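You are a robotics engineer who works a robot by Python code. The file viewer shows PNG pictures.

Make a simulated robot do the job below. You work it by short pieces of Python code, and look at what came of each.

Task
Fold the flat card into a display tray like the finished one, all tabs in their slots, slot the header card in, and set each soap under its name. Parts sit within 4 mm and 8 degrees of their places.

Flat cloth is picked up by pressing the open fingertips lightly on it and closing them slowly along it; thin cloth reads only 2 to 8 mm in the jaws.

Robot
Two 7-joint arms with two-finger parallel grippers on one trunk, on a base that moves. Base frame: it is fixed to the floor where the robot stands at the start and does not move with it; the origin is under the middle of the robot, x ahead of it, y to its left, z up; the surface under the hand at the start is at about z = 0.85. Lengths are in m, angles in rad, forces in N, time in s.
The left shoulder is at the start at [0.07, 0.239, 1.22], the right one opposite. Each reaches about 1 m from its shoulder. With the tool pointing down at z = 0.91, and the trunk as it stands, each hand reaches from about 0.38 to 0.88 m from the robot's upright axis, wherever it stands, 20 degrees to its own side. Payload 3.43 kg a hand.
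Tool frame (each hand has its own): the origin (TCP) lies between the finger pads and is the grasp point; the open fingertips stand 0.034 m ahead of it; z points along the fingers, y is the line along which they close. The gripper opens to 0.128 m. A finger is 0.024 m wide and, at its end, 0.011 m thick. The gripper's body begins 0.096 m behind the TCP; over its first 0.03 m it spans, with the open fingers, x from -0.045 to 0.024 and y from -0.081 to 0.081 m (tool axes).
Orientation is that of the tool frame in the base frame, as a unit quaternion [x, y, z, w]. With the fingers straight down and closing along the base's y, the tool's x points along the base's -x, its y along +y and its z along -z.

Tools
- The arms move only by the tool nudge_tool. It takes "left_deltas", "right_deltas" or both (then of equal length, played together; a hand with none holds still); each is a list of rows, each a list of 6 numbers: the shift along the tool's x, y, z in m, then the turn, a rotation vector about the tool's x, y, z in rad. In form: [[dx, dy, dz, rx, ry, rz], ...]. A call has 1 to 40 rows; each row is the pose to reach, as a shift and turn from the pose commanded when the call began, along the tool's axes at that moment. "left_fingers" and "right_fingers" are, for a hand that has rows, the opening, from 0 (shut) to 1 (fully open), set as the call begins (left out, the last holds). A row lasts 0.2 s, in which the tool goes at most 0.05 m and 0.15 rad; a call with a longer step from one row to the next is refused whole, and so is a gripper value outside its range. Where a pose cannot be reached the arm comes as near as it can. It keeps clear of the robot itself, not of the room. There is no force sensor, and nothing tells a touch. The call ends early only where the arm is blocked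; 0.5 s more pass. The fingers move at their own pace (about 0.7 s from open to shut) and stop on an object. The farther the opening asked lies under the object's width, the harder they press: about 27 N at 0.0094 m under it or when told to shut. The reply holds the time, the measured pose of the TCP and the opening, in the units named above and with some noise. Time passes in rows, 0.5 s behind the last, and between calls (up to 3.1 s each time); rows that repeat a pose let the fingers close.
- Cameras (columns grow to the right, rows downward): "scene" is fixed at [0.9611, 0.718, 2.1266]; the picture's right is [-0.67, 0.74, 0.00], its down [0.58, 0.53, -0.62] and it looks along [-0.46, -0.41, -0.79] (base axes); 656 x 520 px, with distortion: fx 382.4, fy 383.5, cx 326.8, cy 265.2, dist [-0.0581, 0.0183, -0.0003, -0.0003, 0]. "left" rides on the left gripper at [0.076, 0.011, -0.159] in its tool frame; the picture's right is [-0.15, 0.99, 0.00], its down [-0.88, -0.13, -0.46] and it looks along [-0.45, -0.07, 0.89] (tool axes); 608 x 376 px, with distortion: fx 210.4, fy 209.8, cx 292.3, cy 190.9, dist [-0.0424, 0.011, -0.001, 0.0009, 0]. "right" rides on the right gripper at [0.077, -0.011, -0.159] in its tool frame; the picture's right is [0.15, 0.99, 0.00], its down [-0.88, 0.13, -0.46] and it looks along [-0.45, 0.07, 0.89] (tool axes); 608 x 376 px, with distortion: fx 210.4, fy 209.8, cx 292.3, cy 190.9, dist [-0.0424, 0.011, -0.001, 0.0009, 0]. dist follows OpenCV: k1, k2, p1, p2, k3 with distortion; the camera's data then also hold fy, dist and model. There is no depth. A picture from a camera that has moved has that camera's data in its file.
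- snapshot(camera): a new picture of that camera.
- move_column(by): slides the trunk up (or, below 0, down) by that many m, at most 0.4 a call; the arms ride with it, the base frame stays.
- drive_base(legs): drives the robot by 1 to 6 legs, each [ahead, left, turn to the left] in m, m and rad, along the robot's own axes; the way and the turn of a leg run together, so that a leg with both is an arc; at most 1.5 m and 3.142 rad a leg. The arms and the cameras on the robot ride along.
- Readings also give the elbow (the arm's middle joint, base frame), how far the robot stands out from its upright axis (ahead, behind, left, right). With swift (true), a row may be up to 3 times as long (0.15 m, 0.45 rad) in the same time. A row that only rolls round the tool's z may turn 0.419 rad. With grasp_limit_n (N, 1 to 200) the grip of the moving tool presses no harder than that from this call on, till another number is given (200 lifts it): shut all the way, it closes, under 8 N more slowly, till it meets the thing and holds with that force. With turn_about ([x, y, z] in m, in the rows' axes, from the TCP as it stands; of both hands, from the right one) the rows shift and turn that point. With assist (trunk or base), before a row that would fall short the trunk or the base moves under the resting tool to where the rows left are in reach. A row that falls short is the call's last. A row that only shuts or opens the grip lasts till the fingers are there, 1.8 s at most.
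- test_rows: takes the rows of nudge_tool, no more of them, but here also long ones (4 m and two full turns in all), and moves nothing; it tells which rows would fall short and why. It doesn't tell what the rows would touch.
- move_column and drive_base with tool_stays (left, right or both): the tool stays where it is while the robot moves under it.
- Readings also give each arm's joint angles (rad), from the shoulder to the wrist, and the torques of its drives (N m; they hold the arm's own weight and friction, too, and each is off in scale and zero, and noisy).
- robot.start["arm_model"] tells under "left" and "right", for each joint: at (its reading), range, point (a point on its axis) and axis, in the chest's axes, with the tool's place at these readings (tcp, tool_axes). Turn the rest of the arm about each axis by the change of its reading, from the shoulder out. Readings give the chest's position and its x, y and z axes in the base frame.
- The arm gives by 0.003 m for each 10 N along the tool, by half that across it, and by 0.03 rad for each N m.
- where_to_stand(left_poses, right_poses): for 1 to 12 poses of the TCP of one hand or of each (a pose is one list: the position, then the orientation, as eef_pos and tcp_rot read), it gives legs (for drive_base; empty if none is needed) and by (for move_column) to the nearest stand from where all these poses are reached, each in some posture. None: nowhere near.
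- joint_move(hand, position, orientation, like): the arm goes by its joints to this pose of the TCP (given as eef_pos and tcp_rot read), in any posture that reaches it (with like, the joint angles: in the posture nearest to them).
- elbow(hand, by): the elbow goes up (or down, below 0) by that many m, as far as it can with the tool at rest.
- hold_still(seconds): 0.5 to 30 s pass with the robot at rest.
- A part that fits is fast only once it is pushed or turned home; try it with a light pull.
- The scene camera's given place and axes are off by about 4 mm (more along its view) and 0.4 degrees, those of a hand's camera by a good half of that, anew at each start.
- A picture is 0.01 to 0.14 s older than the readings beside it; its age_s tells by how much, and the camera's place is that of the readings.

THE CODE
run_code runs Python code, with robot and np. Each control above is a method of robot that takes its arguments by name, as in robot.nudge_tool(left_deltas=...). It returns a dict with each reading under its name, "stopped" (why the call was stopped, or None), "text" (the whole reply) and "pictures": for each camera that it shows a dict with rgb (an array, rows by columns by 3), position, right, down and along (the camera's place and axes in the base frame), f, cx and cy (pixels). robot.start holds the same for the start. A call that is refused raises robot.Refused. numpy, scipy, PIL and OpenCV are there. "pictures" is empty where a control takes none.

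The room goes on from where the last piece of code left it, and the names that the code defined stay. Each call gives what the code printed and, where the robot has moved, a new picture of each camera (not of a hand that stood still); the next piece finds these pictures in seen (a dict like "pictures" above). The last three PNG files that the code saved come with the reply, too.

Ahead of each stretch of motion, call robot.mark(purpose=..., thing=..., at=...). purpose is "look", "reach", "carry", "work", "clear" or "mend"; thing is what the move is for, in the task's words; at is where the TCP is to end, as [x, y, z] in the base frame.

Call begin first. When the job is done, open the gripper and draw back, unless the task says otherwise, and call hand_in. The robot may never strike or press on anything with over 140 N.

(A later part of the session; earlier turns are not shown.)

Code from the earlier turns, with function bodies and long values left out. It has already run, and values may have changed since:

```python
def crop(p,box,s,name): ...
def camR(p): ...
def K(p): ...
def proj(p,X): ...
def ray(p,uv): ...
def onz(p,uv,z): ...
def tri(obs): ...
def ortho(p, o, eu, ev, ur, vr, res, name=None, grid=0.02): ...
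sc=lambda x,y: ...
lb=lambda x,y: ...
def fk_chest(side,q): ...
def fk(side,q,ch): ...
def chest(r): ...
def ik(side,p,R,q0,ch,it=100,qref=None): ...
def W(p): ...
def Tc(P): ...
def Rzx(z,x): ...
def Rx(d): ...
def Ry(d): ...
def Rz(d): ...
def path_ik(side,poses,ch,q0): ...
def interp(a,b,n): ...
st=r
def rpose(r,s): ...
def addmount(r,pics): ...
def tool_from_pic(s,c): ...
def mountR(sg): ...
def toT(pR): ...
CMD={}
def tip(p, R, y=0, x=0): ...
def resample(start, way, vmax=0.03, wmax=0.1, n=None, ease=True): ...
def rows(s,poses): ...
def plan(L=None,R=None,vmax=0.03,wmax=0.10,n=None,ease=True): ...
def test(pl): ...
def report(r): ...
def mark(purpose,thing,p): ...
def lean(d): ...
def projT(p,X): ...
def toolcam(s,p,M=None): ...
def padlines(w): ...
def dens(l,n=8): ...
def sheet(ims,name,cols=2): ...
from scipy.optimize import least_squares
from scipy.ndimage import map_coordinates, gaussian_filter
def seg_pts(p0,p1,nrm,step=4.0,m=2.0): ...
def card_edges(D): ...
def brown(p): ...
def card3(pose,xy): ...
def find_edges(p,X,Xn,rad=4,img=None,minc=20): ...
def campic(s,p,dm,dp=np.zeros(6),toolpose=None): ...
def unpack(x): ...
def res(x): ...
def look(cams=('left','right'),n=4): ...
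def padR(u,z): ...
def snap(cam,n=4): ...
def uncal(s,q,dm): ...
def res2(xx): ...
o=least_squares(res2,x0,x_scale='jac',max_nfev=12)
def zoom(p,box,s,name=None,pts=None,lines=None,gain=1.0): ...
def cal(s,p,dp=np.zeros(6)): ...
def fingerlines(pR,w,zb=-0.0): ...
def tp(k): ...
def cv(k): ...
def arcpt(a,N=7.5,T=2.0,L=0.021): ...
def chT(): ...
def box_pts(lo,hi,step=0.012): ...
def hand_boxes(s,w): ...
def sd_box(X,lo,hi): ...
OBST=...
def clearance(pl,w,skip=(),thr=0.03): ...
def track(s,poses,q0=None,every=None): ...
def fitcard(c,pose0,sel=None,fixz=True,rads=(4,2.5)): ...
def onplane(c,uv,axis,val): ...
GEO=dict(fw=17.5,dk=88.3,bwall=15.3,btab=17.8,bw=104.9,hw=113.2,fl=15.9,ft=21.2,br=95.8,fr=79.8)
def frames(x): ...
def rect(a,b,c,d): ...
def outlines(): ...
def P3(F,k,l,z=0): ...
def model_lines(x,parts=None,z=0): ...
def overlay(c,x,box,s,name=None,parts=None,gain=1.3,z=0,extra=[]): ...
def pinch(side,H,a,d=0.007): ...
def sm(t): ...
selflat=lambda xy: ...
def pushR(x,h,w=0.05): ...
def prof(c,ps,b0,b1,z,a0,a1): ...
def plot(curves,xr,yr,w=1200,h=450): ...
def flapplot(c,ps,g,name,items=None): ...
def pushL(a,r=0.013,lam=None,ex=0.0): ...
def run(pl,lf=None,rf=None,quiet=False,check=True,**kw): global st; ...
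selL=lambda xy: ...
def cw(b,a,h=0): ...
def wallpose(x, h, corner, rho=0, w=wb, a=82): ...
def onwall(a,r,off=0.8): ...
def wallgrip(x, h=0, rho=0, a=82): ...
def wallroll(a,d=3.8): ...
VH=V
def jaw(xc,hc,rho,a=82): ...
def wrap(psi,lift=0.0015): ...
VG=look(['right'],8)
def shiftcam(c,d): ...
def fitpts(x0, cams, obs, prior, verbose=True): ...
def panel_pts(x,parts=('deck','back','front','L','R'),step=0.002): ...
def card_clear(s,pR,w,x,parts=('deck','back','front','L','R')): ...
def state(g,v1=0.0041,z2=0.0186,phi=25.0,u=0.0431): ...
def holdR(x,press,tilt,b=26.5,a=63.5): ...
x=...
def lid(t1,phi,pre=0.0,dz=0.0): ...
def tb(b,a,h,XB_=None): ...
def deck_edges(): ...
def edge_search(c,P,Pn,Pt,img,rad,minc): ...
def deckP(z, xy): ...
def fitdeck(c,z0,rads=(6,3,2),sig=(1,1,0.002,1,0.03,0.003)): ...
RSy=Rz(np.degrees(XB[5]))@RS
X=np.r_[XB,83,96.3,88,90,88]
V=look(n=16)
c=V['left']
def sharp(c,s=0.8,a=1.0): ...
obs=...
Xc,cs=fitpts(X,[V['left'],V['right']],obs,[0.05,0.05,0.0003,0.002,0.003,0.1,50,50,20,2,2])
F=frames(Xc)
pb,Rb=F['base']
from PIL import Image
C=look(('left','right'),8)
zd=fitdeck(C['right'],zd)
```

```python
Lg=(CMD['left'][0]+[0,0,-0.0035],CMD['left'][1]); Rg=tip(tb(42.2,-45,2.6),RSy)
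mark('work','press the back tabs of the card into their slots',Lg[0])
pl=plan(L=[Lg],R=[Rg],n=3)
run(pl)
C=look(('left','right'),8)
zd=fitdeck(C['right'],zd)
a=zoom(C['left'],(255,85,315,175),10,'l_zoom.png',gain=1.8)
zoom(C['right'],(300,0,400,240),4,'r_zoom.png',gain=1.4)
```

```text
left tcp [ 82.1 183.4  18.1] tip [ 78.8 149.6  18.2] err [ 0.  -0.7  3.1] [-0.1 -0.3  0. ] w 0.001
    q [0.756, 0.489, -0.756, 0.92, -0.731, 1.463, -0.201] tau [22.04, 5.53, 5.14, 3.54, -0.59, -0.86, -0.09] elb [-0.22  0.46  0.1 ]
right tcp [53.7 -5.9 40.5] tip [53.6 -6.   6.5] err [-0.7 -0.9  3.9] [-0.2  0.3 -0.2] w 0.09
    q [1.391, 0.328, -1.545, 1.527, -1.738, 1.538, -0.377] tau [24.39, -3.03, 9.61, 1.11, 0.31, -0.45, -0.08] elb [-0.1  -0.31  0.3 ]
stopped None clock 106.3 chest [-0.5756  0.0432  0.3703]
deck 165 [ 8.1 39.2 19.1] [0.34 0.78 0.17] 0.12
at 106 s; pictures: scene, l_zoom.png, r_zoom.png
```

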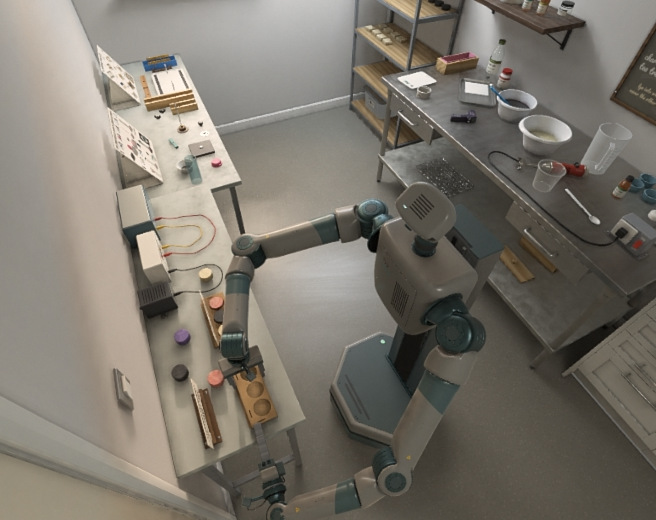

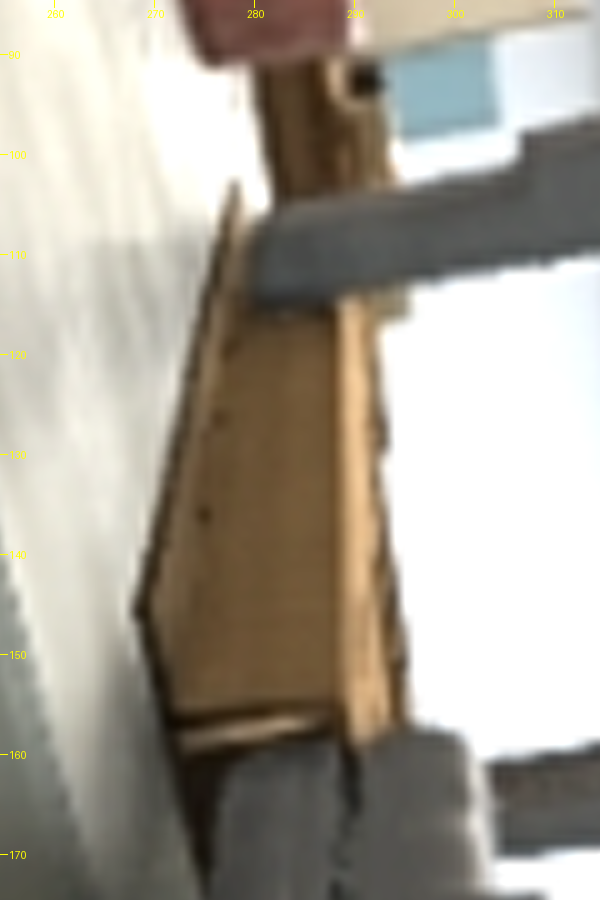

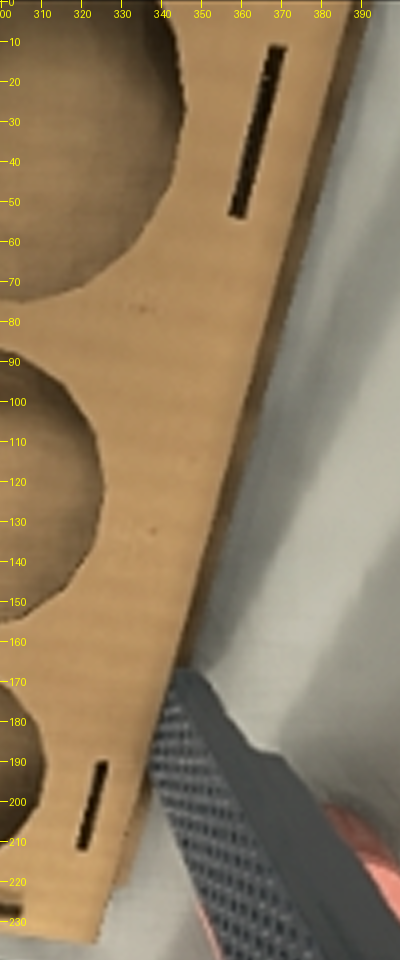

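```python
print(GEO)
C=look(('left','right'),24)
im=zoom(C['left'],(262,98,298,164),15,'l_zoom.png',gain=2.2)
Xc=np.r_[0.0104,0.0395,0.0011,0,0,0.0065,82,97.7,85,90,88]
overlay(C['left'],Xc,(262,98,298,164),15,'l_ov.png',parts=['base','back','deck'],gain=2.2)
print(Tc(C['left']['position']))
```

```text
{'fw': 17.5, 'dk': 88.3, 'bwall': 15.3, 'btab': 17.8, 'bw': 104.9, 'hw': 113.2, 'fl': 15.9, 'ft': 21.2, 'br': 95.8, 'fr': 79.8}
[0.1731 0.3396 0.032 ]
at 106 s; pictures: l_zoom.png, l_ov.png
```

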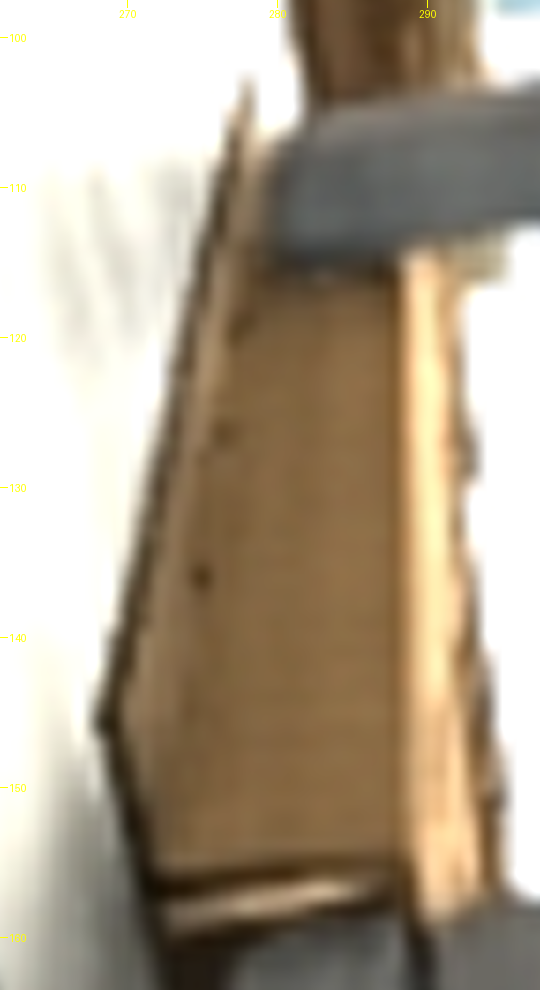

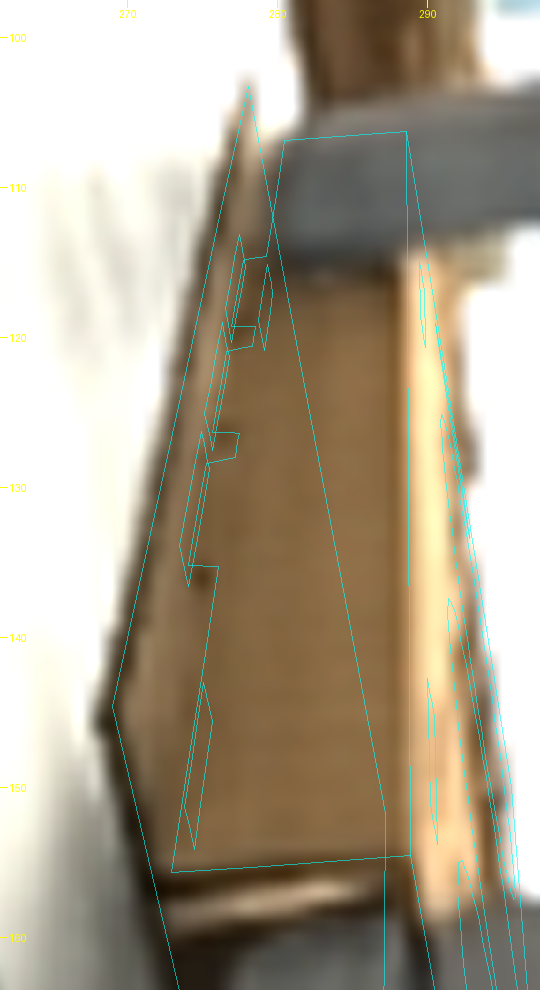

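```python
Lg=(CMD['left'][0]+[0.0015,0,0.0],CMD['left'][1]); Rg=tip(tb(43.4,-45,3.0),RSy)
mark('work','square the walls of the tray',Rg[0])
pl=plan(L=[Lg],R=[Rg],n=3)
run(pl,rf=0.0835)
C=look(('left','right'),16)
zd=fitdeck(C['right'],zd)
zoom(C['left'],(262,98,298,164),15,'l_zoom.png',gain=2.2)
overlay(C['left'],Xc,(262,98,298,164),15,'l_ov.png',parts=['base','back','deck'],gain=2.2)
zoom(C['right'],(230,0,400,240),4,'r_zoom.png',gain=1.4)
```

```text
left tcp [ 82.4 183.5  17.9] tip [ 79.2 149.7  18. ] err [-1.1 -0.5  2.9] [-0.2 -0.3 -0. ] w 0.001
    q [0.757, 0.485, -0.756, 0.913, -0.73, 1.468, -0.202] tau [23.57, 6.72, 5.93, 3.11, -0.42, -1.2, 0.04] elb [-0.22  0.46  0.11]
right tcp [53.8 -5.8 40.4] tip [53.6 -5.9  6.4] err [-1.9 -0.8  3.4] [-0.2  0.3 -0.3] w 0.0895
    q [1.391, 0.328, -1.545, 1.527, -1.738, 1.538, -0.377] tau [26.14, -1.88, 10.24, 1.56, -0.27, -0.3, 0.11] elb [-0.1  -0.31  0.3 ]
stopped None clock 107.2 chest [-0.5757  0.0432  0.37  ]
deck 165 [ 8.2 39.3 18.9] [0.26 0.82 0.17] 0.12
at 107 s; pictures: scene, l_zoom.png, l_ov.png, r_zoom.png
```

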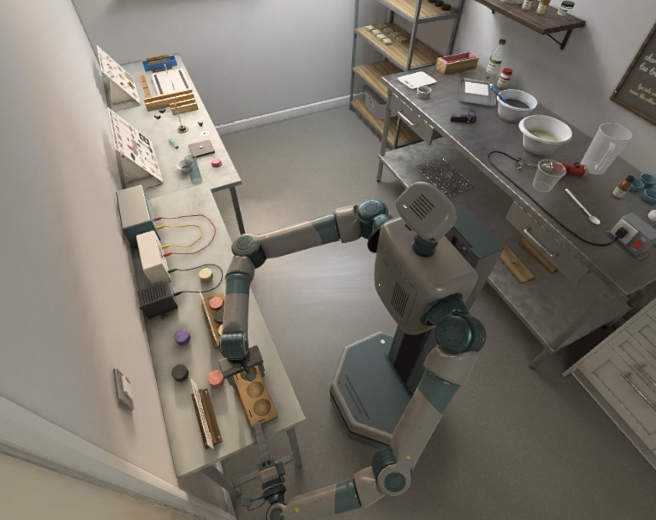

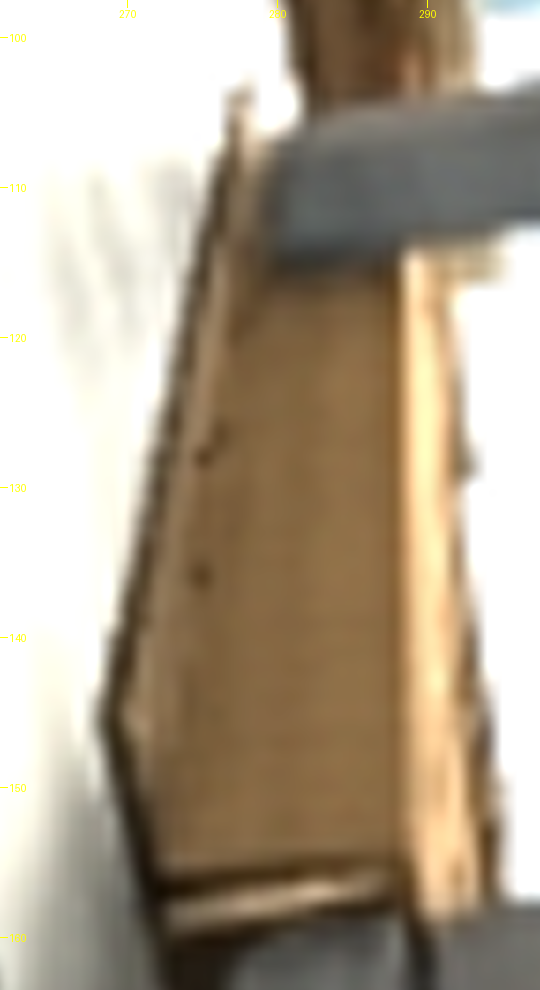

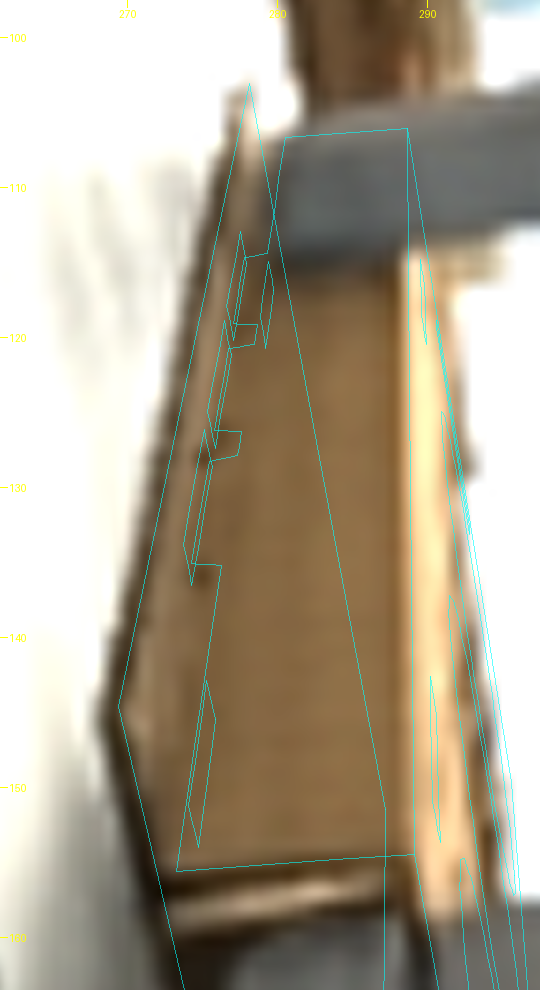

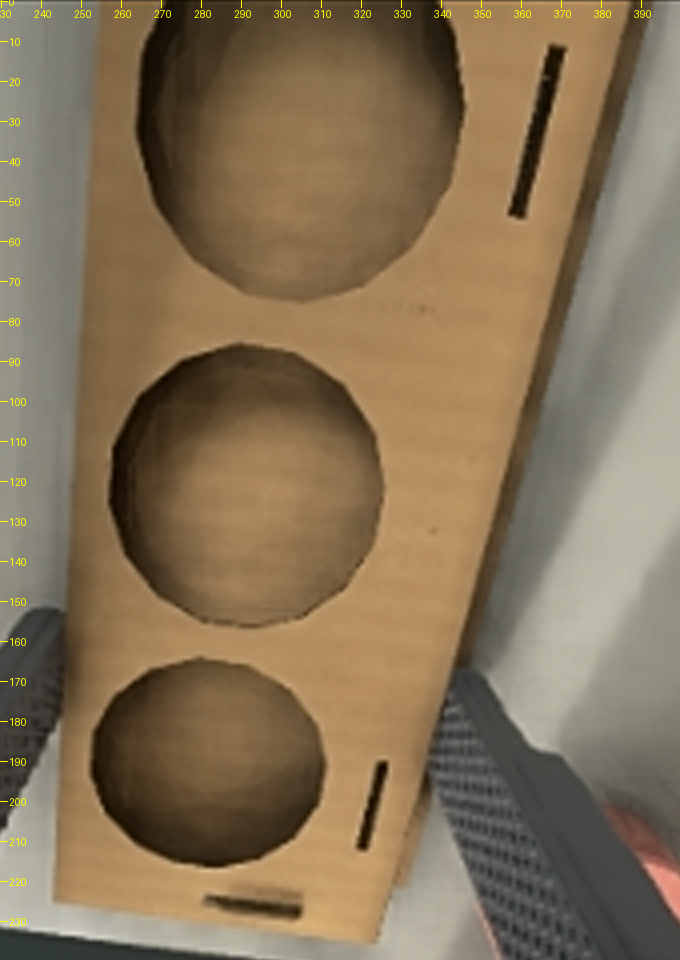

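```python
C=look(('left','right'),40)
c=C['left']; lum=c['rgb'].astype(float).mean(2)
np.set_printoptions(linewidth=220,suppress=True,precision=2)
print('cols',np.arange(265,296))
for y in list(range(140,164)): print(y,lum[y,265:296].round().astype(int))
zoom(c,(262,135,298,170),24,'l_zoom.png',gain=2.2)
S=[robot.snapshot(camera='left') for i in range(1)]
print([k for k in S[0].keys()])
print(c['tool'])
```

```text
cols [265 266 267 268 269 270 271 272 273 274 275 276 277 278 279 280 281 282 283 284 285 286 287 288 289 290 291 292 293 294 295]
140 [119 121 121 119  65  27  48  53  48  47  44  43  45  46  47  46  46  47  49  50  50  49  47  48  80 104  96  75  58 145 159]
141 [116 118 120 121  53  23  52  52  48  47  44  42  45  47  47  46  47  48  48  49  49  49  47  48  81 103  97  74  53 135 159]
142 [115 117 119 115  41  23  55  51  48  42  42  42  44  45  46  46  46  47  49  50  50  50  48  48  77 102 103  67  49 117 159]
143 [114 116 118 106  35  32  56  51  49  40  41  42  44  46  47  46  46  48  49  50  50  50  48  48  76 103 106  64  54 101 159]
144 [112 114 117  83  29  41  55  51  49  40  41  43  44  46  46  45  45  47  49  50  50  50  48  48  78  99  98  63  52  84 159]
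145 [111 111 116  68  26  50  57  50  49  40  41  41  44  46  46  46  47  48  50  51  51  51  49  49  78  96  95  73  62  70 160]
146 [109 108 112  65  21  44  62  49  46  41  42  42  45  47  47  46  47  48  49  49  49  49  48  48  74  93  92  76  62  55 150]
147 [107 104 108  80  24  30  52  46  46  42  42  42  43  45  46  45  45  46  48  49  49  48  48  48  73  93  93  83  51  49 138]
148 [105  99  99  94  30  22  46  43  41  40  41  43  45  47  47  46  46  48  49  50  50  49  49  49  72  89  89  89  46  52 122]
149 [102  94  91  97  37  20  42  41  39  42  42  44  45  47  47  46  46  48  48  49  49  49  48  48  70  84  84  94  48  57 108]
150 [100  90  85  90  47  20  35  39  39  42  42  44  45  47  47  46  46  47  48  48  49  49  49  49  70  83  84  96  48  55  91]
151 [98 85 77 76 54 17 24 35 38 41 43 46 46 48 48 47 47 48 49 49 48 49 49 48 70 85 86 96 51 58 92]
152 [95 81 73 69 66 21 18 32 39 42 46 47 47 48 47 45 45 47 48 48 47 48 48 48 73 89 94 97 62 50 81]
153 [ 93  79  70  67  66  28  15  30  39  41  45  46  46  48  46  45  45  46  48  48  48  48  48  47  67  93 100  98  71  30  73]
154 [89 76 67 65 63 33 12 27 40 43 46 45 46 48 46 45 45 46 46 46 45 43 42 42 64 93 99 96 76 31 78]
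155 [86 73 66 62 57 38 11 25 42 43 44 41 39 38 34 33 29 29 29 29 32 34 34 31 50 93 97 81 79 34 81]
156 [83 73 65 60 56 44 13 13 21 21 21 20 20 21 22 25 26 37 42 39 44 48 41 31 39 88 93 69 79 37 85]
157 [80 72 65 57 52 46 19  6 10 13 22 31 39 49 53 61 68 78 79 66 55 45 32 27 34 80 89 74 76 39 68]
158 [77 71 67 57 50 42 22 14 33 43 49 55 61 68 65 60 52 43 29 23 19 18 17 25 29 70 82 66 63 45 46]
159 [75 70 65 57 49 44 28 17 34 41 39 35 33 28 25 25 24 26 26 26 24 27 34 40 20 42 56 46 45 46 46]
160 [73 69 65 57 48 44 35 20 20 18 13 13 13 13 18 26 33 31 29 31 31 33 39 49 19 25 48 45 44 46 48]
161 [72 69 65 58 48 44 40 23 12 12 12 12 15 24 31 33 35 35 36 39 36 36 44 52 23 20 43 48 46 48 49]
162 [71 68 64 57 49 44 42 25 13 13 13 14 22 35 36 35 37 39 42 45 41 42 48 48 25 19 41 49 48 48 48]
163 [69 66 63 55 49 44 43 29 14 13 13 15 29 42 41 40 41 44 46 47 44 45 49 44 27 23 43 49 49 48 48]
['stopped', 'text', 'taken', 'pictures']
(array([0.08, 0.18, 0.02]), array([[ 1.  , -0.01, -0.1 ],
       [-0.1 ,  0.  , -1.  ],
       [ 0.02,  1.  ,  0.  ]]))
at 107 s; pictures: l_zoom.png
```

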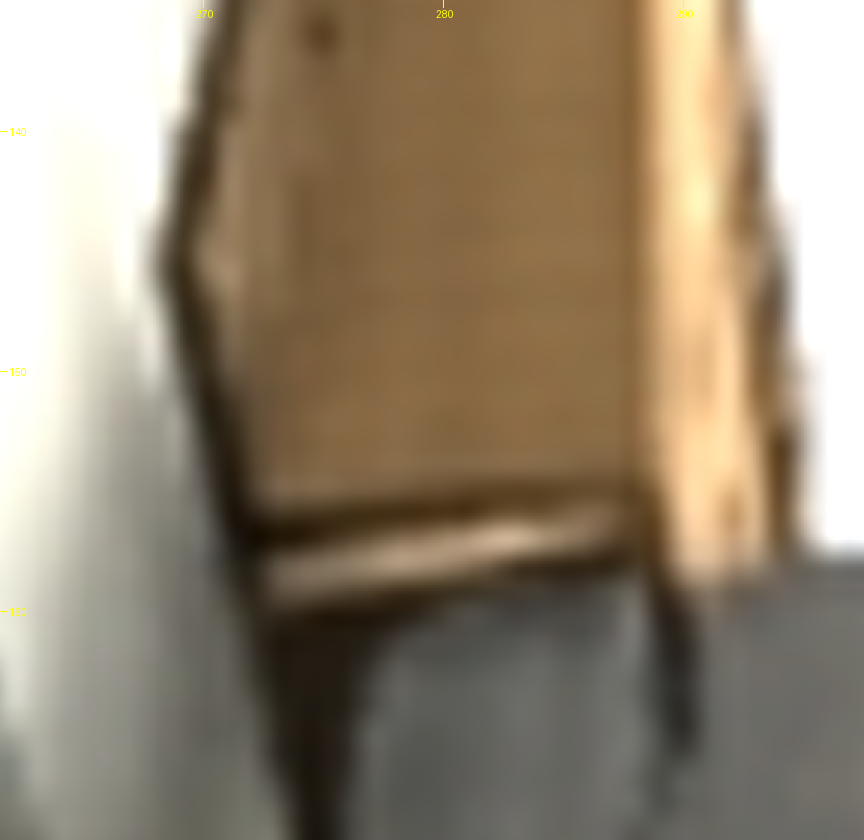

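```python
np.set_printoptions(precision=4)
def linedist(c,F,k,l,z,pts):
    uv=projT(c,dens(P3(F,k,l,z),2)); out=[]
    for p in pts:
        d=np.linalg.norm(uv-p,axis=1); i=min(max(d.argmin(),1),len(uv)-2); t=uv[i+1]-uv[i-1]; t/=np.linalg.norm(t)
        out.append((p[0]-uv[i,0])*t[1]-(p[1]-uv[i,1])*t[0])
    return np.array(out)
def darkc(y=None,x=None,r=None):
    v=lum[y,r[0]:r[1]+1] if y is not None else lum[r[0]:r[1]+1,x]
    i=v.argmin(); i=min(max(i,1),len(v)-2); a,b,cc=v[i-1:i+2]; return r[0]+i+0.5*(a-cc)/(a-2*b+cc)
wall=[(x,darkc(x=x,r=(154,158))) for x in range(274,282)]+[(x,darkc(x=x,r=(153,157))) for x in range(282,286)]
print(np.round(wall,2))
bl=[(darkc(y=y,r=(267,273)),y) for y in range(148,155)]; print(np.round(bl,2))
br_=[(darkc(y=y,r=(266,279)),y) for y in range(122,144,2)]; print(np.round(br_,2))
dl=[(288.5,156.5),(288.65,158),(289.2,159.5)]
top=[(288.9,y) for y in (130,140,145,150)]
print([ (y,lum[y,287:291].round()) for y in (120,125,130,135)])
def f(z):
    x=np.r_[z[0],0.0393,z[1],0,0,0.005,z[2],180-z[2]-z[3],z[4],90,88]; F=frames(x)
    r=[linedist(c,F,'back',[(0,113.2),(-17,113.2)],0,np.array(wall)),
       linedist(c,F,'base',[(60,104.9),(97,104.9)],0,np.array(bl)),
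       linedist(c,F,'base',[(95.8,106),(95.8,-104.9)],0,np.array(br_)),
       linedist(c,F,'deck',[(-60,113.2),(-90,113.2)],0,np.array(dl)),
       linedist(c,F,'deck',[(-89.1,113.2),(-89.1,-100)],-0.8,np.array(top))]
    return np.concatenate(r)
o=least_squares(f,[0.0104,0.0011,83,0,86],x_scale=[1e-3,1e-3,1,1,1]); print(o.x,o.fun.round(2))
print(np.sqrt(np.diag(np.linalg.inv(o.jac.T@o.jac)))*0.2)
x=o.x; print('tab b',17.5*-np.cos(np.radians(x[2]))+88.3+17.8*np.cos(np.radians(x[4]-x[3])),'tab z above base top',17.5*np.sin(np.radians(x[2]))+88.3*np.sin(np.radians(x[3]))-17.8*np.sin(np.radians(x[4]-x[3]))-0.8)
```

```text
[[274.   156.7 ]
 [275.   156.49]
 [276.   156.16]
 [277.   156.  ]
 [278.   155.88]
 [279.   155.78]
 [280.   155.69]
 [281.   155.57]
 [282.   155.18]
 [283.   155.07]
 [284.   155.13]
 [285.   155.01]]
[[269.74 148.  ]
 [269.93 149.  ]
 [270.13 150.  ]
 [270.34 151.  ]
 [270.64 152.  ]
 [270.97 153.  ]
 [271.08 154.  ]]
[[274.05 122.  ]
 [277.5  124.  ]
 [273.19 126.  ]
 [275.22 128.  ]
 [272.29 130.  ]
 [272.1  132.  ]
 [271.47 134.  ]
 [274.97 136.  ]
 [270.57 138.  ]
 [270.14 140.  ]
 [269.85 142.  ]]
[(120, array([ 44.,  47.,  99., 105.])), (125, array([ 46.,  49.,  97., 114.])), (130, array([ 47.,  50.,  94., 110.])), (135, array([ 48.,  49.,  85., 107.]))]
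code74:5: RuntimeWarning: invalid value encountered in divide
  d=np.linalg.norm(uv-p,axis=1); i=min(max(d.argmin(),1),len(uv)-2); t=uv[i+1]-uv[i-1]; t/=np.linalg.norm(t)
Traceback (most recent call last):
  File "code74", line 26, in <module>
    o=least_squares(f,[0.0104,0.0011,83,0,86],x_scale=[1e-3,1e-3,1,1,1]); print(o.x,o.fun.round(2))
ValueError: Residuals are not finite in the initial point.
at 107 s; pictures: none, as the robot has not moved
```

```python
def linedist(c,F,k,l,z,pts):
    l=np.array(l,float); uv=projT(c,P3(F,k,l[0]+np.linspace(0,1,60)[:,None]*(l[1]-l[0]),z)); out=[]
    for p in pts:
        d=np.linalg.norm(uv-p,axis=1); i=min(max(d.argmin(),1),len(uv)-2); t=uv[i+1]-uv[i-1]; t/=np.linalg.norm(t)
        out.append((p[0]-uv[i,0])*t[1]-(p[1]-uv[i,1])*t[0])
    return np.array(out)
br_=[p for p in br_ if int(p[1]) not in (124,128,136)]
top=[(288.4,120),(288.5,125),(288.55,130),(288.7,135),(288.9,140),(288.95,145),(288.95,150)]
o=least_squares(f,[0.0104,0.0011,83,0,86],x_scale=[1e-3,1e-3,1,1,1]); print(o.x,o.fun.round(2))
print(np.sqrt(np.diag(np.linalg.inv(o.jac.T@o.jac)))*0.2)
x=o.x; print('tab b',17.5*-np.cos(np.radians(x[2]))+88.3+17.8*np.cos(np.radians(x[4]-x[3])),'tab z above base top',17.5*np.sin(np.radians(x[2]))+88.3*np.sin(np.radians(x[3]))-17.8*np.sin(np.radians(x[4]-x[3]))-0.8)
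Xc=np.r_[x[0],0.0393,x[1],0,0,0.005,x[2],180-x[2]-x[3],x[4],90,88]
overlay(c,Xc,(262,98,298,170),14,'l_ov.png',parts=['base','back','deck','L'],gain=2.2)
```

```text
[ 0.0095  0.0006 84.8805 -0.063  89.4456] [ 0.14  0.08 -0.09 -0.1  -0.07 -0.02  0.04  0.08 -0.16 -0.12  0.09  0.11 -0.04  0.01  0.03  0.06 -0.   -0.09  0.02  0.01  0.01  0.05 -0.17  0.02  0.07  0.07 -0.06  0.04  0.17 -0.09  0.22  0.15  0.13  0.01 -0.16 -0.18
 -0.15]
[0.0003 0.0001 0.9987 0.0618 1.0016]
tab b 86.89106240614478 tab z above base top -1.2662817991430224
at 107 s; pictures: l_ov.png
```

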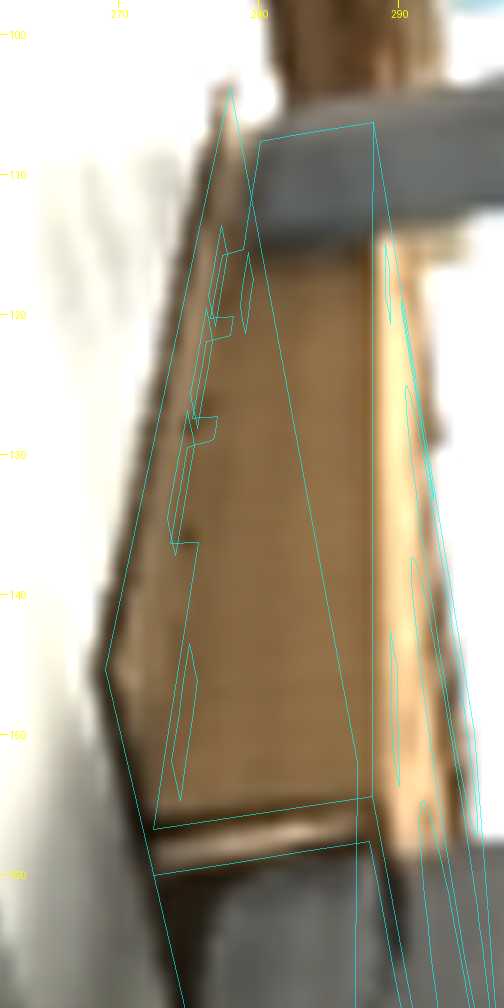

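```python
def corner(c,x0=None):
    global lum
    lum=c['rgb'].astype(float).mean(2)
Lg=(np.array([0.0826,0.1836,0.0195]),CMD['left'][1]); Rg=tip(tb(42.0,-45,5.5),RSy)
mark('work','check the tabs of the tray with a light pull',Lg[0])
pl=plan(L=[Lg],R=[Rg],n=4)
run(pl,rf=0.096)
C=look(('left','right'),24)
zd=fitdeck(C['right'],zd)
zoom(C['left'],(262,98,298,170),14,'l_zoom.png',gain=2.2)
overlay(C['left'],Xc,(262,98,298,170),14,'l_ov.png',parts=['base','back','deck','L'],gain=2.2)
zoom(C['right'],(230,0,400,240),4,'r_zoom.png',gain=1.4)
```

```text
left tcp [ 81.2 182.9  18.8] tip [ 77.9 149.1  18.7] err [-1.4 -0.7 -0.7] [ 0.2 -0.1 -0.1] w 0.001
    q [0.754, 0.492, -0.757, 0.934, -0.733, 1.454, -0.19] tau [26.18, 6.76, 8.01, 6.66, 1.54, -0.12, -0.04] elb [-0.23  0.47  0.1 ]
right tcp [54.1 -5.4 41. ] tip [54.1 -5.6  7. ] err [-0.2 -0.4  1.5] [-0.3 -0.1 -0. ] w 0.0953
    q [1.393, 0.332, -1.545, 1.539, -1.744, 1.536, -0.374] tau [27.94, 0.02, 10.32, 0.85, -0.02, 0.26, 0.0] elb [-0.1  -0.31  0.3 ]
stopped None clock 108.7 chest [-0.5733  0.0443  0.3692]
deck 175 [ 9.4 40.9 20.3] [0.35 0.62 0.12] 0.11
at 109 s; pictures: scene, right, l_zoom.png, l_ov.png, r_zoom.png
```

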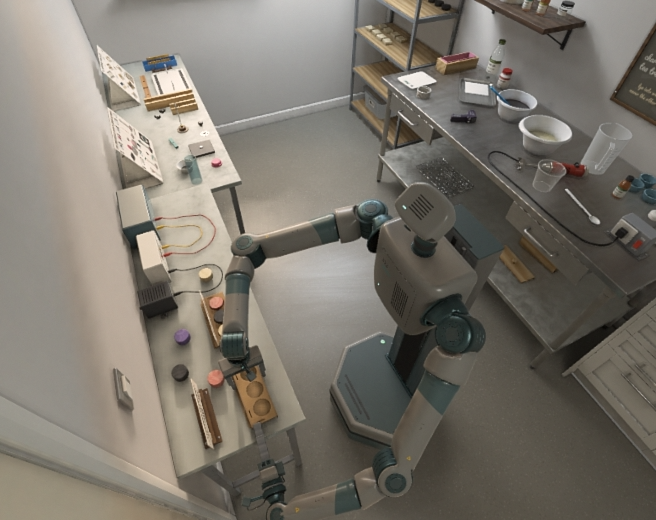

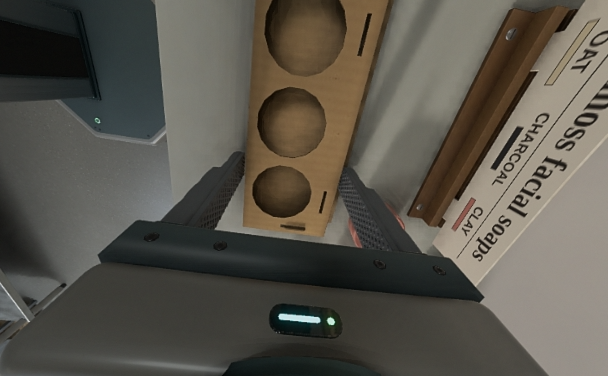

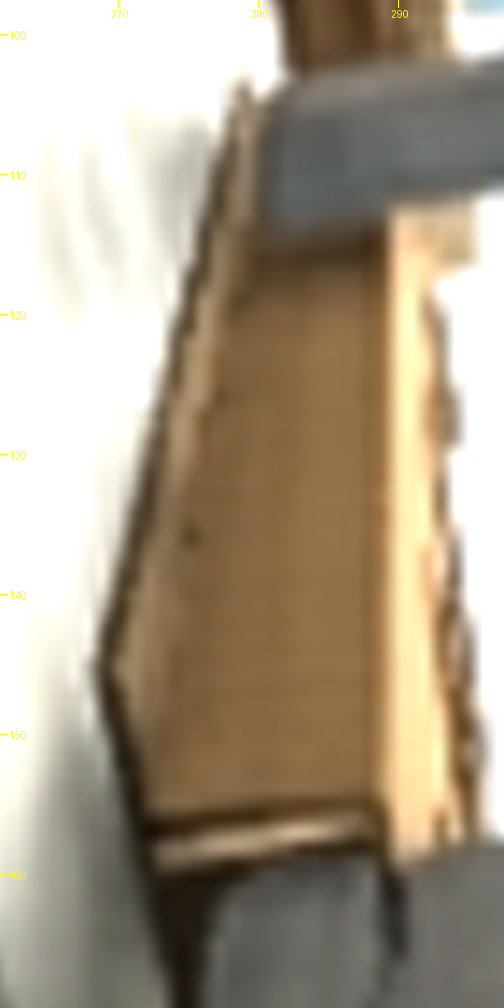

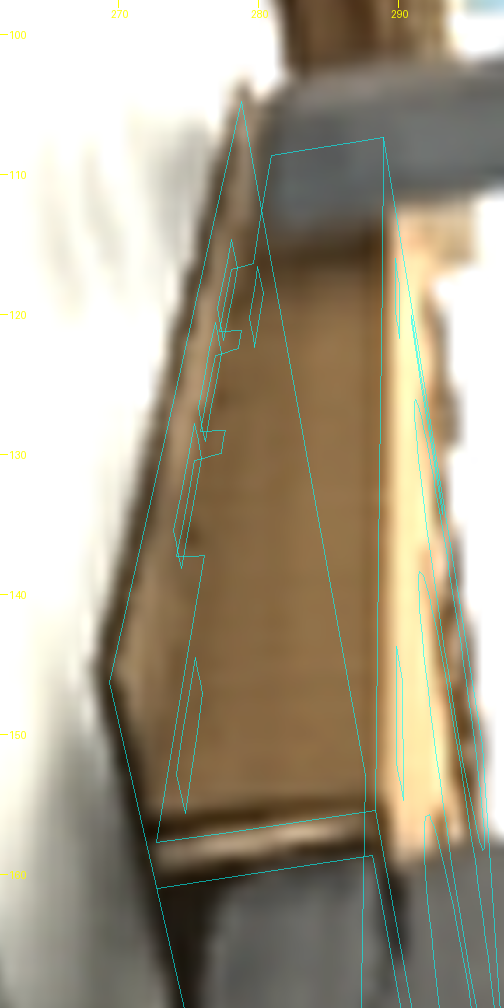

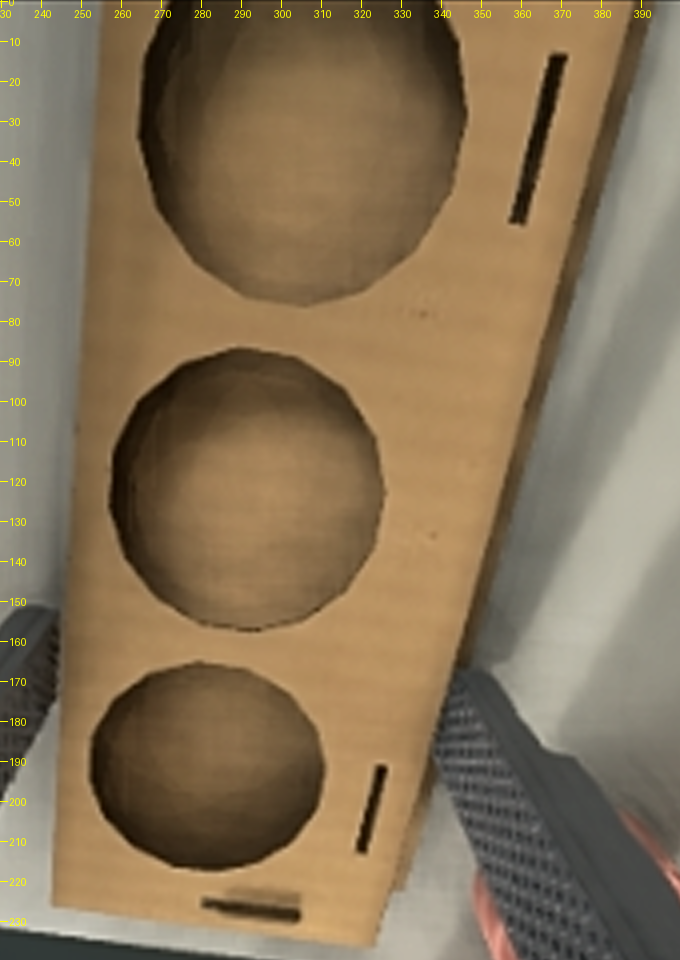

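```python
C=look(('left','right'),40); c=C['left']; lum=c['rgb'].astype(float).mean(2)
np.set_printoptions(linewidth=220)
print('cols',np.arange(265,296))
for y in list(range(150,163)): print(y,lum[y,265:296].round().astype(int))
wall=[(x,darkc(x=x,r=(154,158))) for x in range(274,280)]+[(x,darkc(x=x,r=(153,157))) for x in range(280,286)]
bl=[(darkc(y=y,r=(267,273)),y) for y in range(148,155)]
br_=[(darkc(y=y,r=(266,int(275-(y-122)*0.2))),y) for y in range(122,144,2)]
def stepc(y,r):
    v=lum[y,r[0]:r[1]+1]; lo=v[0]; hi=v.max(); j=v.argmax(); fr=np.clip((v[:j+1]-lo)/(hi-lo),0,1); return r[0]+j+0.5-fr.sum()
top=[(stepc(y,(286,291)),y) for y in (120,125,130,135,140,145,150)]
dl=[(darkc(y=y,r=(287,291)),y) for y in (156,157,158,159)]
for k in (wall,bl,br_,top,dl): print(np.round(k,2).T)
o=least_squares(f,[0.0104,0.0011,83,0,86],x_scale=[1e-3,1e-3,1,1,1],loss='soft_l1',f_scale=0.2); print(o.x,o.fun.round(2))
x=o.x; print('tab b',17.5*-np.cos(np.radians(x[2]))+88.3+17.8*np.cos(np.radians(x[4]-x[3])),'tab z above base top',17.5*np.sin(np.radians(x[2]))+88.3*np.sin(np.radians(x[3]))-17.8*np.sin(np.radians(x[4]-x[3]))-0.8)
```

```text
cols [265 266 267 268 269 270 271 272 273 274 275 276 277 278 279 280 281 282 283 284 285 286 287 288 289 290 291 292 293 294 295]
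150 [ 95  82  77  80  53  17  30  39  37  38  40  41  42  45  45  45  45  46  46  47  48  48  48  47  67  98 103 103  99  45  40]
151 [ 91  77  69  72  65  19  21  36  37  38  42  44  44  46  46  46  45  47  48  48  47  48  48  47  66  97 102 104 105  50  58]
152 [ 87  73  65  65  65  20  16  33  39  40  44  46  45  47  45  44  44  46  48  47  46  46  46  46  69  97 103 104 105  48  49]
153 [ 84  70  62  62  62  31  15  30  38  40  43  44  46  47  45  44  44  46  46  47  46  46  46  47  71  95 100 102 104  49  34]
154 [ 80  67  59  59  54  33  12  27  39  43  44  45  46  46  44  44  44  45  45  44  43  41  40  42  67  94 100 101 101  66  37]
155 [77 66 58 54 52 37 12 25 41 43 43 39 37 35 32 29 29 29 29 29 29 31 31 30 50 92 98 98 87 77 41]
156 [75 66 57 52 50 41 15 14 20 21 21 19 18 19 20 21 31 37 43 45 47 46 44 33 36 88 95 92 60 80 44]
157 [75 67 58 51 47 38 19  7 11 18 22 34 44 48 54 57 65 76 78 72 61 47 34 33 32 81 91 91 52 84 49]
158 [73 67 61 51 46 38 23 16 35 44 47 57 66 66 64 59 48 42 29 25 21 18 16 20 29 72 79 75 49 52 44]
159 [72 67 60 49 44 39 25 13 33 40 37 33 29 23 23 25 23 26 25 26 24 27 32 32 26 56 56 46 42 45 46]
160 [71 67 61 49 43 39 29 16 18 17 13 12 11 11 17 27 32 30 28 31 32 33 38 43 19 31 45 44 43 45 48]
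161 [71 66 60 49 42 38 32 18 11 11 11 11 14 24 32 34 35 35 35 38 37 35 42 47 19 19 41 46 45 46 48]
162 [70 65 59 49 43 39 35 21 11 12 12 12 21 34 35 35 37 39 42 44 41 42 47 45 23 19 41 47 47 48 48]
[[274.   275.   276.   277.   278.   279.   280.   281.   282.   283.   284.   285.  ]
 [156.6  156.43 156.08 155.92 155.85 155.76 155.68 155.35 155.17 155.03 154.98 154.94]]
[[269.75 270.   270.24 270.45 270.69 271.02 271.08]
 [148.   149.   150.   151.   152.   153.   154.  ]]
[[274.37 268.6  273.71 268.94 273.   272.34 272.25 271.4  271.17 270.33 269.95]
 [122.   124.   126.   128.   130.   132.   134.   136.   138.   140.   142.  ]]
[[289.58 289.53 289.46 289.48 289.33 289.35 289.24]
 [120.   125.   130.   135.   140.   145.   150.  ]]
[[288.26 288.51 286.97 288.66]
 [156.   157.   158.   159.  ]]
[ 0.0103  0.0006 85.6311  0.1131 89.4037] [ 0.15  0.12 -0.08 -0.1  -0.02  0.02  0.09 -0.09 -0.13 -0.12 -0.04  0.06  0.02 -0.   -0.01  0.   -0.01 -0.1   0.06  0.21  5.38 -0.05  4.15 -0.25 -0.06 -0.42 -0.04 -0.26  0.11  0.03  0.5   0.42  2.12  0.64 -0.28 -0.26
 -0.21 -0.24 -0.11 -0.16 -0.07]
tab b 87.1872794126277 tab z above base top -0.9751363003640947
at 109 s; pictures: none, as the robot has not moved
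```

```python
V0=dict(C)
pics={}
for k,v in list(globals().items()):
    if isinstance(v,dict):
        if 'rgb' in v and 'position' in v: pics[k]=v
        else:
            for kk,vv in v.items():
                if isinstance(vv,dict) and 'rgb' in vv and 'position' in vv: pics[f'{k}[{kk}]']=vv
Hc=np.array([[0.225,0.05,0.06]])
for k,p in pics.items():
    try:
        uv=projT(p,Hc)[0]; d=(W(Hc[0])-np.array(p['position']))@np.array(p['along'])
        if d>0 and 0<uv[0]<p['rgb'].shape[1] and 0<uv[1]<p['rgb'].shape[0]: print(k,Tc(p['position']).round(3),uv.round(),round(d,2),'tool' in p)
    except Exception as e: print(k,e)
print(OBST)
zoom(C['right'],(400,0,608,300),4,'r_head.png',gain=1.3)
zoom(VH['left'],(0,0,608,376),2,'vh.png',gain=1.3)
```

```text
Traceback (most recent call last):
  File "code78", line 7, in <module>
    for kk,vv in v.items():
                 ~~~~~~~^^
RuntimeError: dictionary changed size during iteration
at 109 s; pictures: none, as the robot has not moved
```

```python
_p={}
for k,v in list(globals().items()):
    if isinstance(v,dict) and k not in ('_p','pics'):
        if 'rgb' in v and 'position' in v: _p[k]=v
        else:
            for kk,vv in list(v.items()):
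                if isinstance(vv,dict) and 'rgb' in vv and 'position' in vv: _p[f'{k}[{kk}]']=vv
Hc=np.array([[0.225,0.05,0.06]])
for k,p in _p.items():
    try:
        uv=projT(p,Hc)[0]; d=(W(Hc[0])-np.array(p['position']))@np.array(p['along'])
        if d>0 and 0<uv[0]<p['rgb'].shape[1] and 0<uv[1]<p['rgb'].shape[0]: print(k,Tc(p['position']).round(3),uv.round(),round(d,2),'tool' in p)
    except Exception as e: print(k,e)
print(OBST)
zoom(C['right'],(400,0,608,300),4,'r_head.png',gain=1.3)
zoom(VH['left'],(0,0,608,376),2,'vh.png',gain=1.3)
```

```text
seen[scene] [0.041 0.554 1.277] [205. 410.] 1.19 False
seen[right] [0.042 0.073 0.2  ] [537. 165.] 0.15 False
P0[scene] [0.041 0.554 1.277] [205. 410.] 1.19 False
P0[right] [-0.128 -0.484  0.422] [392. 312.] 0.58 False
P0[left] [-0.19  -0.026  0.403] [283. 283.] 0.5 False
A[scene] [0.041 0.554 1.277] [205. 410.] 1.19 False
A[left] [-0.19  -0.026  0.403] [283. 283.] 0.5 False
A[right] [-0.128 -0.484  0.422] [392. 312.] 0.58 False
sc2 [0.021 0.556 1.277] [198. 412.] 1.18 False
V[right] [0.042 0.071 0.203] [538. 161.] 0.15 True
B[scene] [0.041 0.554 1.277] [205. 410.] 1.19 False
B[left] [-0.048  0.307  0.404] [193. 246.] 0.45 False
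B[right] [-0.164 -0.142  0.424] [347. 273.] 0.51 False
C1[left] [-0.038  0.166  0.222] [306. 292.] 0.3 False
C1[right] [-0.039 -0.108  0.245] [376. 310.] 0.29 False
V1[left] [-0.037  0.151  0.17 ] [299. 328.] 0.25 False
V1[right] [-0.037 -0.116  0.194] [390. 341.] 0.25 False
V2[left] [-0.035  0.152  0.17 ] [298. 328.] 0.25 False
V2[right] [-0.037 -0.103  0.207] [376. 331.] 0.26 False
q [-0.037 -0.103  0.207] [376. 331.] 0.26 False
V3[left] [-0.035  0.152  0.172] [298. 325.] 0.25 True
V3[right] [-0.034 -0.107  0.197] [386. 339.] 0.25 True
V4[left] [-0.033  0.153  0.171] [297. 324.] 0.25 True
V4[right] [-0.034 -0.099  0.209] [374. 328.] 0.26 True
Vp[left] [-0.034  0.226  0.202] [194. 330.] 0.26 True
Vp[right] [-0.035 -0.017  0.19 ] [268. 323.] 0.25 True
Vh [-0.035 -0.005  0.211] [305. 326.] 0.25 True
VH[left] [-0.101  0.38   0.095] [ 63. 108.] 0.3 True
VH[right] [-0.134  0.086  0.198] [230. 368.] 0.28 True
VG[right] [-0.078  0.075  0.327] [357. 265.] 0.37 True
Vs [0.041 0.554 1.277] [205. 410.] 1.19 False
C[right] [0.042 0.072 0.203] [534. 163.] 0.15 True
V0[right] [0.042 0.072 0.203] [534. 163.] 0.15 True
v[seen[scene]] [0.041 0.554 1.277] [205. 410.] 1.19 False
v[seen[right]] [0.042 0.073 0.2  ] [537. 165.] 0.15 False
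v[P0[scene]] [0.041 0.554 1.277] [205. 410.] 1.19 False
v[P0[right]] [-0.128 -0.484  0.422] [392. 312.] 0.58 False
v[P0[left]] [-0.19  -0.026  0.403] [283. 283.] 0.5 False
v[A[scene]] [0.041 0.554 1.277] [205. 410.] 1.19 False
v[A[left]] [-0.19  -0.026  0.403] [283. 283.] 0.5 False
v[A[right]] [-0.128 -0.484  0.422] [392. 312.] 0.58 False
v[sc2] [0.021 0.556 1.277] [198. 412.] 1.18 False
v[V[right]] [0.042 0.071 0.203] [538. 161.] 0.15 True
v[B[scene]] [0.041 0.554 1.277] [205. 410.] 1.19 False
v[B[left]] [-0.048  0.307  0.404] [193. 246.] 0.45 False
v[B[right]] [-0.164 -0.142  0.424] [347. 273.] 0.51 False
v[C1[left]] [-0.038  0.166  0.222] [306. 292.] 0.3 False
v[C1[right]] [-0.039 -0.108  0.245] [376. 310.] 0.29 False
v[V1[left]] [-0.037  0.151  0.17 ] [299. 328.] 0.25 False
v[V1[right]] [-0.037 -0.116  0.194] [390. 341.] 0.25 False
v[V2[left]] [-0.035  0.152  0.17 ] [298. 328.] 0.25 False
v[V2[right]] [-0.037 -0.103  0.207] [376. 331.] 0.26 False
v[q] [-0.037 -0.103  0.207] [376. 331.] 0.26 False
v[V3[left]] [-0.035  0.152  0.172] [298. 325.] 0.25 True
v[V3[right]] [-0.034 -0.107  0.197] [386. 339.] 0.25 True
v[V4[left]] [-0.033  0.153  0.171] [297. 324.] 0.25 True
v[V4[right]] [-0.034 -0.099  0.209] [374. 328.] 0.26 True
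v[Vp[left]] [-0.034  0.226  0.202] [194. 330.] 0.26 True
v[Vp[right]] [-0.035 -0.017  0.19 ] [268. 323.] 0.25 True
v[Vh] [-0.035 -0.005  0.211] [305. 326.] 0.25 True
v[VH[left]] [-0.101  0.38   0.095] [ 63. 108.] 0.3 True
v[VH[right]] [-0.134  0.086  0.198] [230. 368.] 0.28 True
v[VG[right]] [-0.078  0.075  0.327] [357. 265.] 0.37 True
v[Vs] [0.041 0.554 1.277] [205. 410.] 1.19 False
v[C[right]] [0.042 0.072 0.203] [534. 163.] 0.15 True
v[V0[right]] [0.042 0.072 0.203] [534. 163.] 0.15 True
v[pics[seen[scene]]] [0.041 0.554 1.277] [205. 410.] 1.19 False
vv [0.041 0.554 1.277] [205. 410.] 1.19 False
{'table': ([-0.075, -1.5, -0.06], [0.35, 0.196, 0.0003]), 'wall': ([0.35, -2, -1], [0.6, 2, 1.5]), 'fin_tray': ([0.024, -0.405, 0], [0.128, -0.17, 0.021]), 'fin_soaps': ([0.034, -0.38, 0], [0.098, -0.19, 0.036]), 'fin_header': ([0.103, -0.405, 0], [0.115, -0.17, 0.115]), 'holder': ([0.188, -0.05, 0], [0.248, 0.148, 0.03]), 'header': ([0.21, -0.065, 0], [0.24, 0.165, 0.125]), 'clay': ([0.12, -0.09, 0], [0.182, -0.028, 0.034]), 'char': ([0.23, -0.165, 0], [0.29, -0.1, 0.034]), 'lav': ([0.19, -0.3, 0], [0.25, -0.235, 0.034]), 'oat': ([0.035, -0.545, 0], [0.095, -0.48, 0.034]), 'psu': ([0.2, -0.9, 0], [0.35, -0.39, 0.14])}
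at 109 s; pictures: r_head.png, vh.png
```

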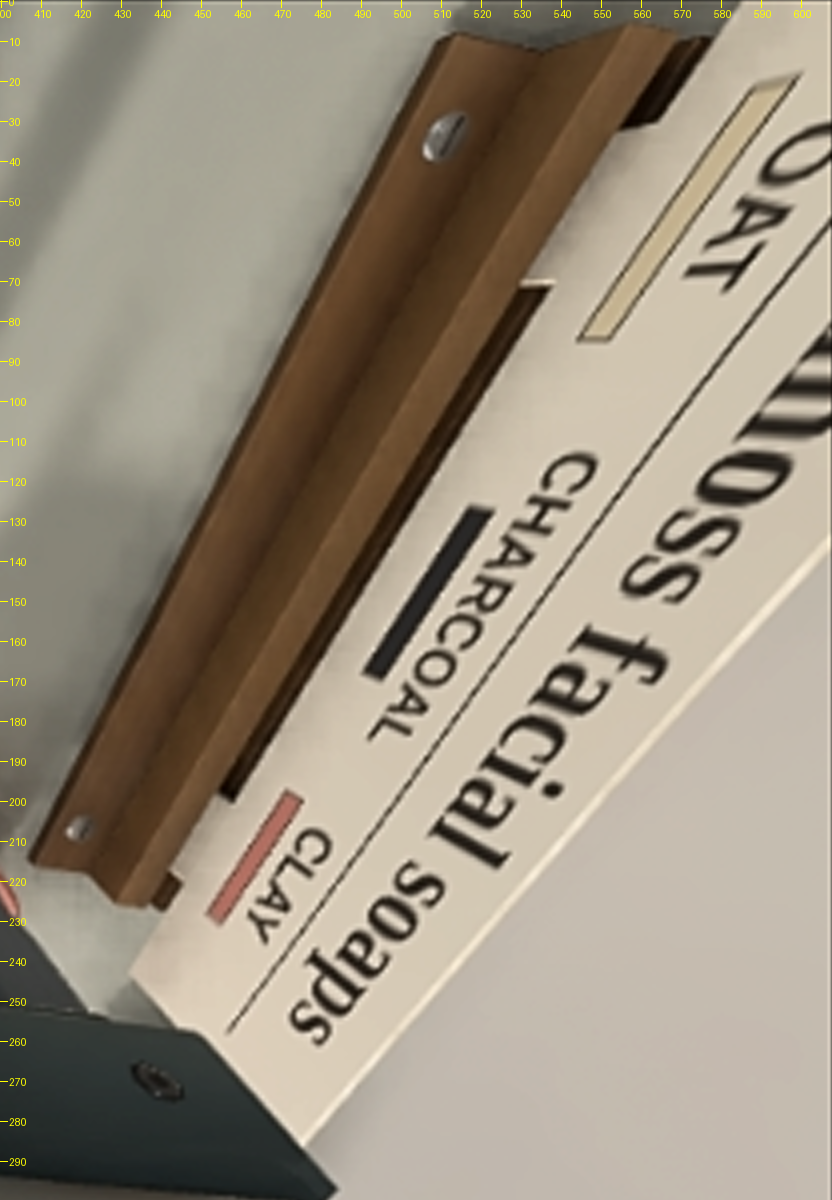

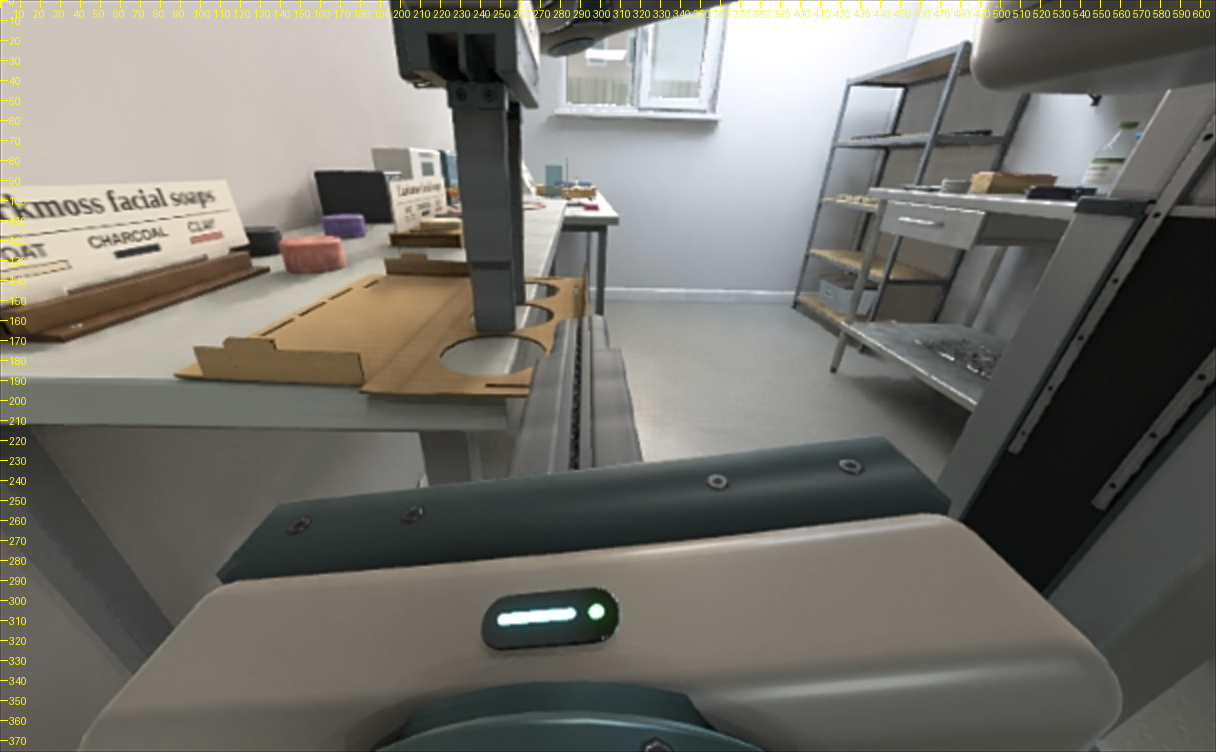

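```python
zoom(VH['left'],(0,80,140,180),8,'a.png',gain=1.2)
zoom(VG['right'],(270,200,450,330),6,'b.png',gain=1.2)
zoom(V0['left'],(225,0,345,50),9,'c.png',gain=1.5)
```

```text
at 109 s; pictures: a.png, b.png, c.png
```

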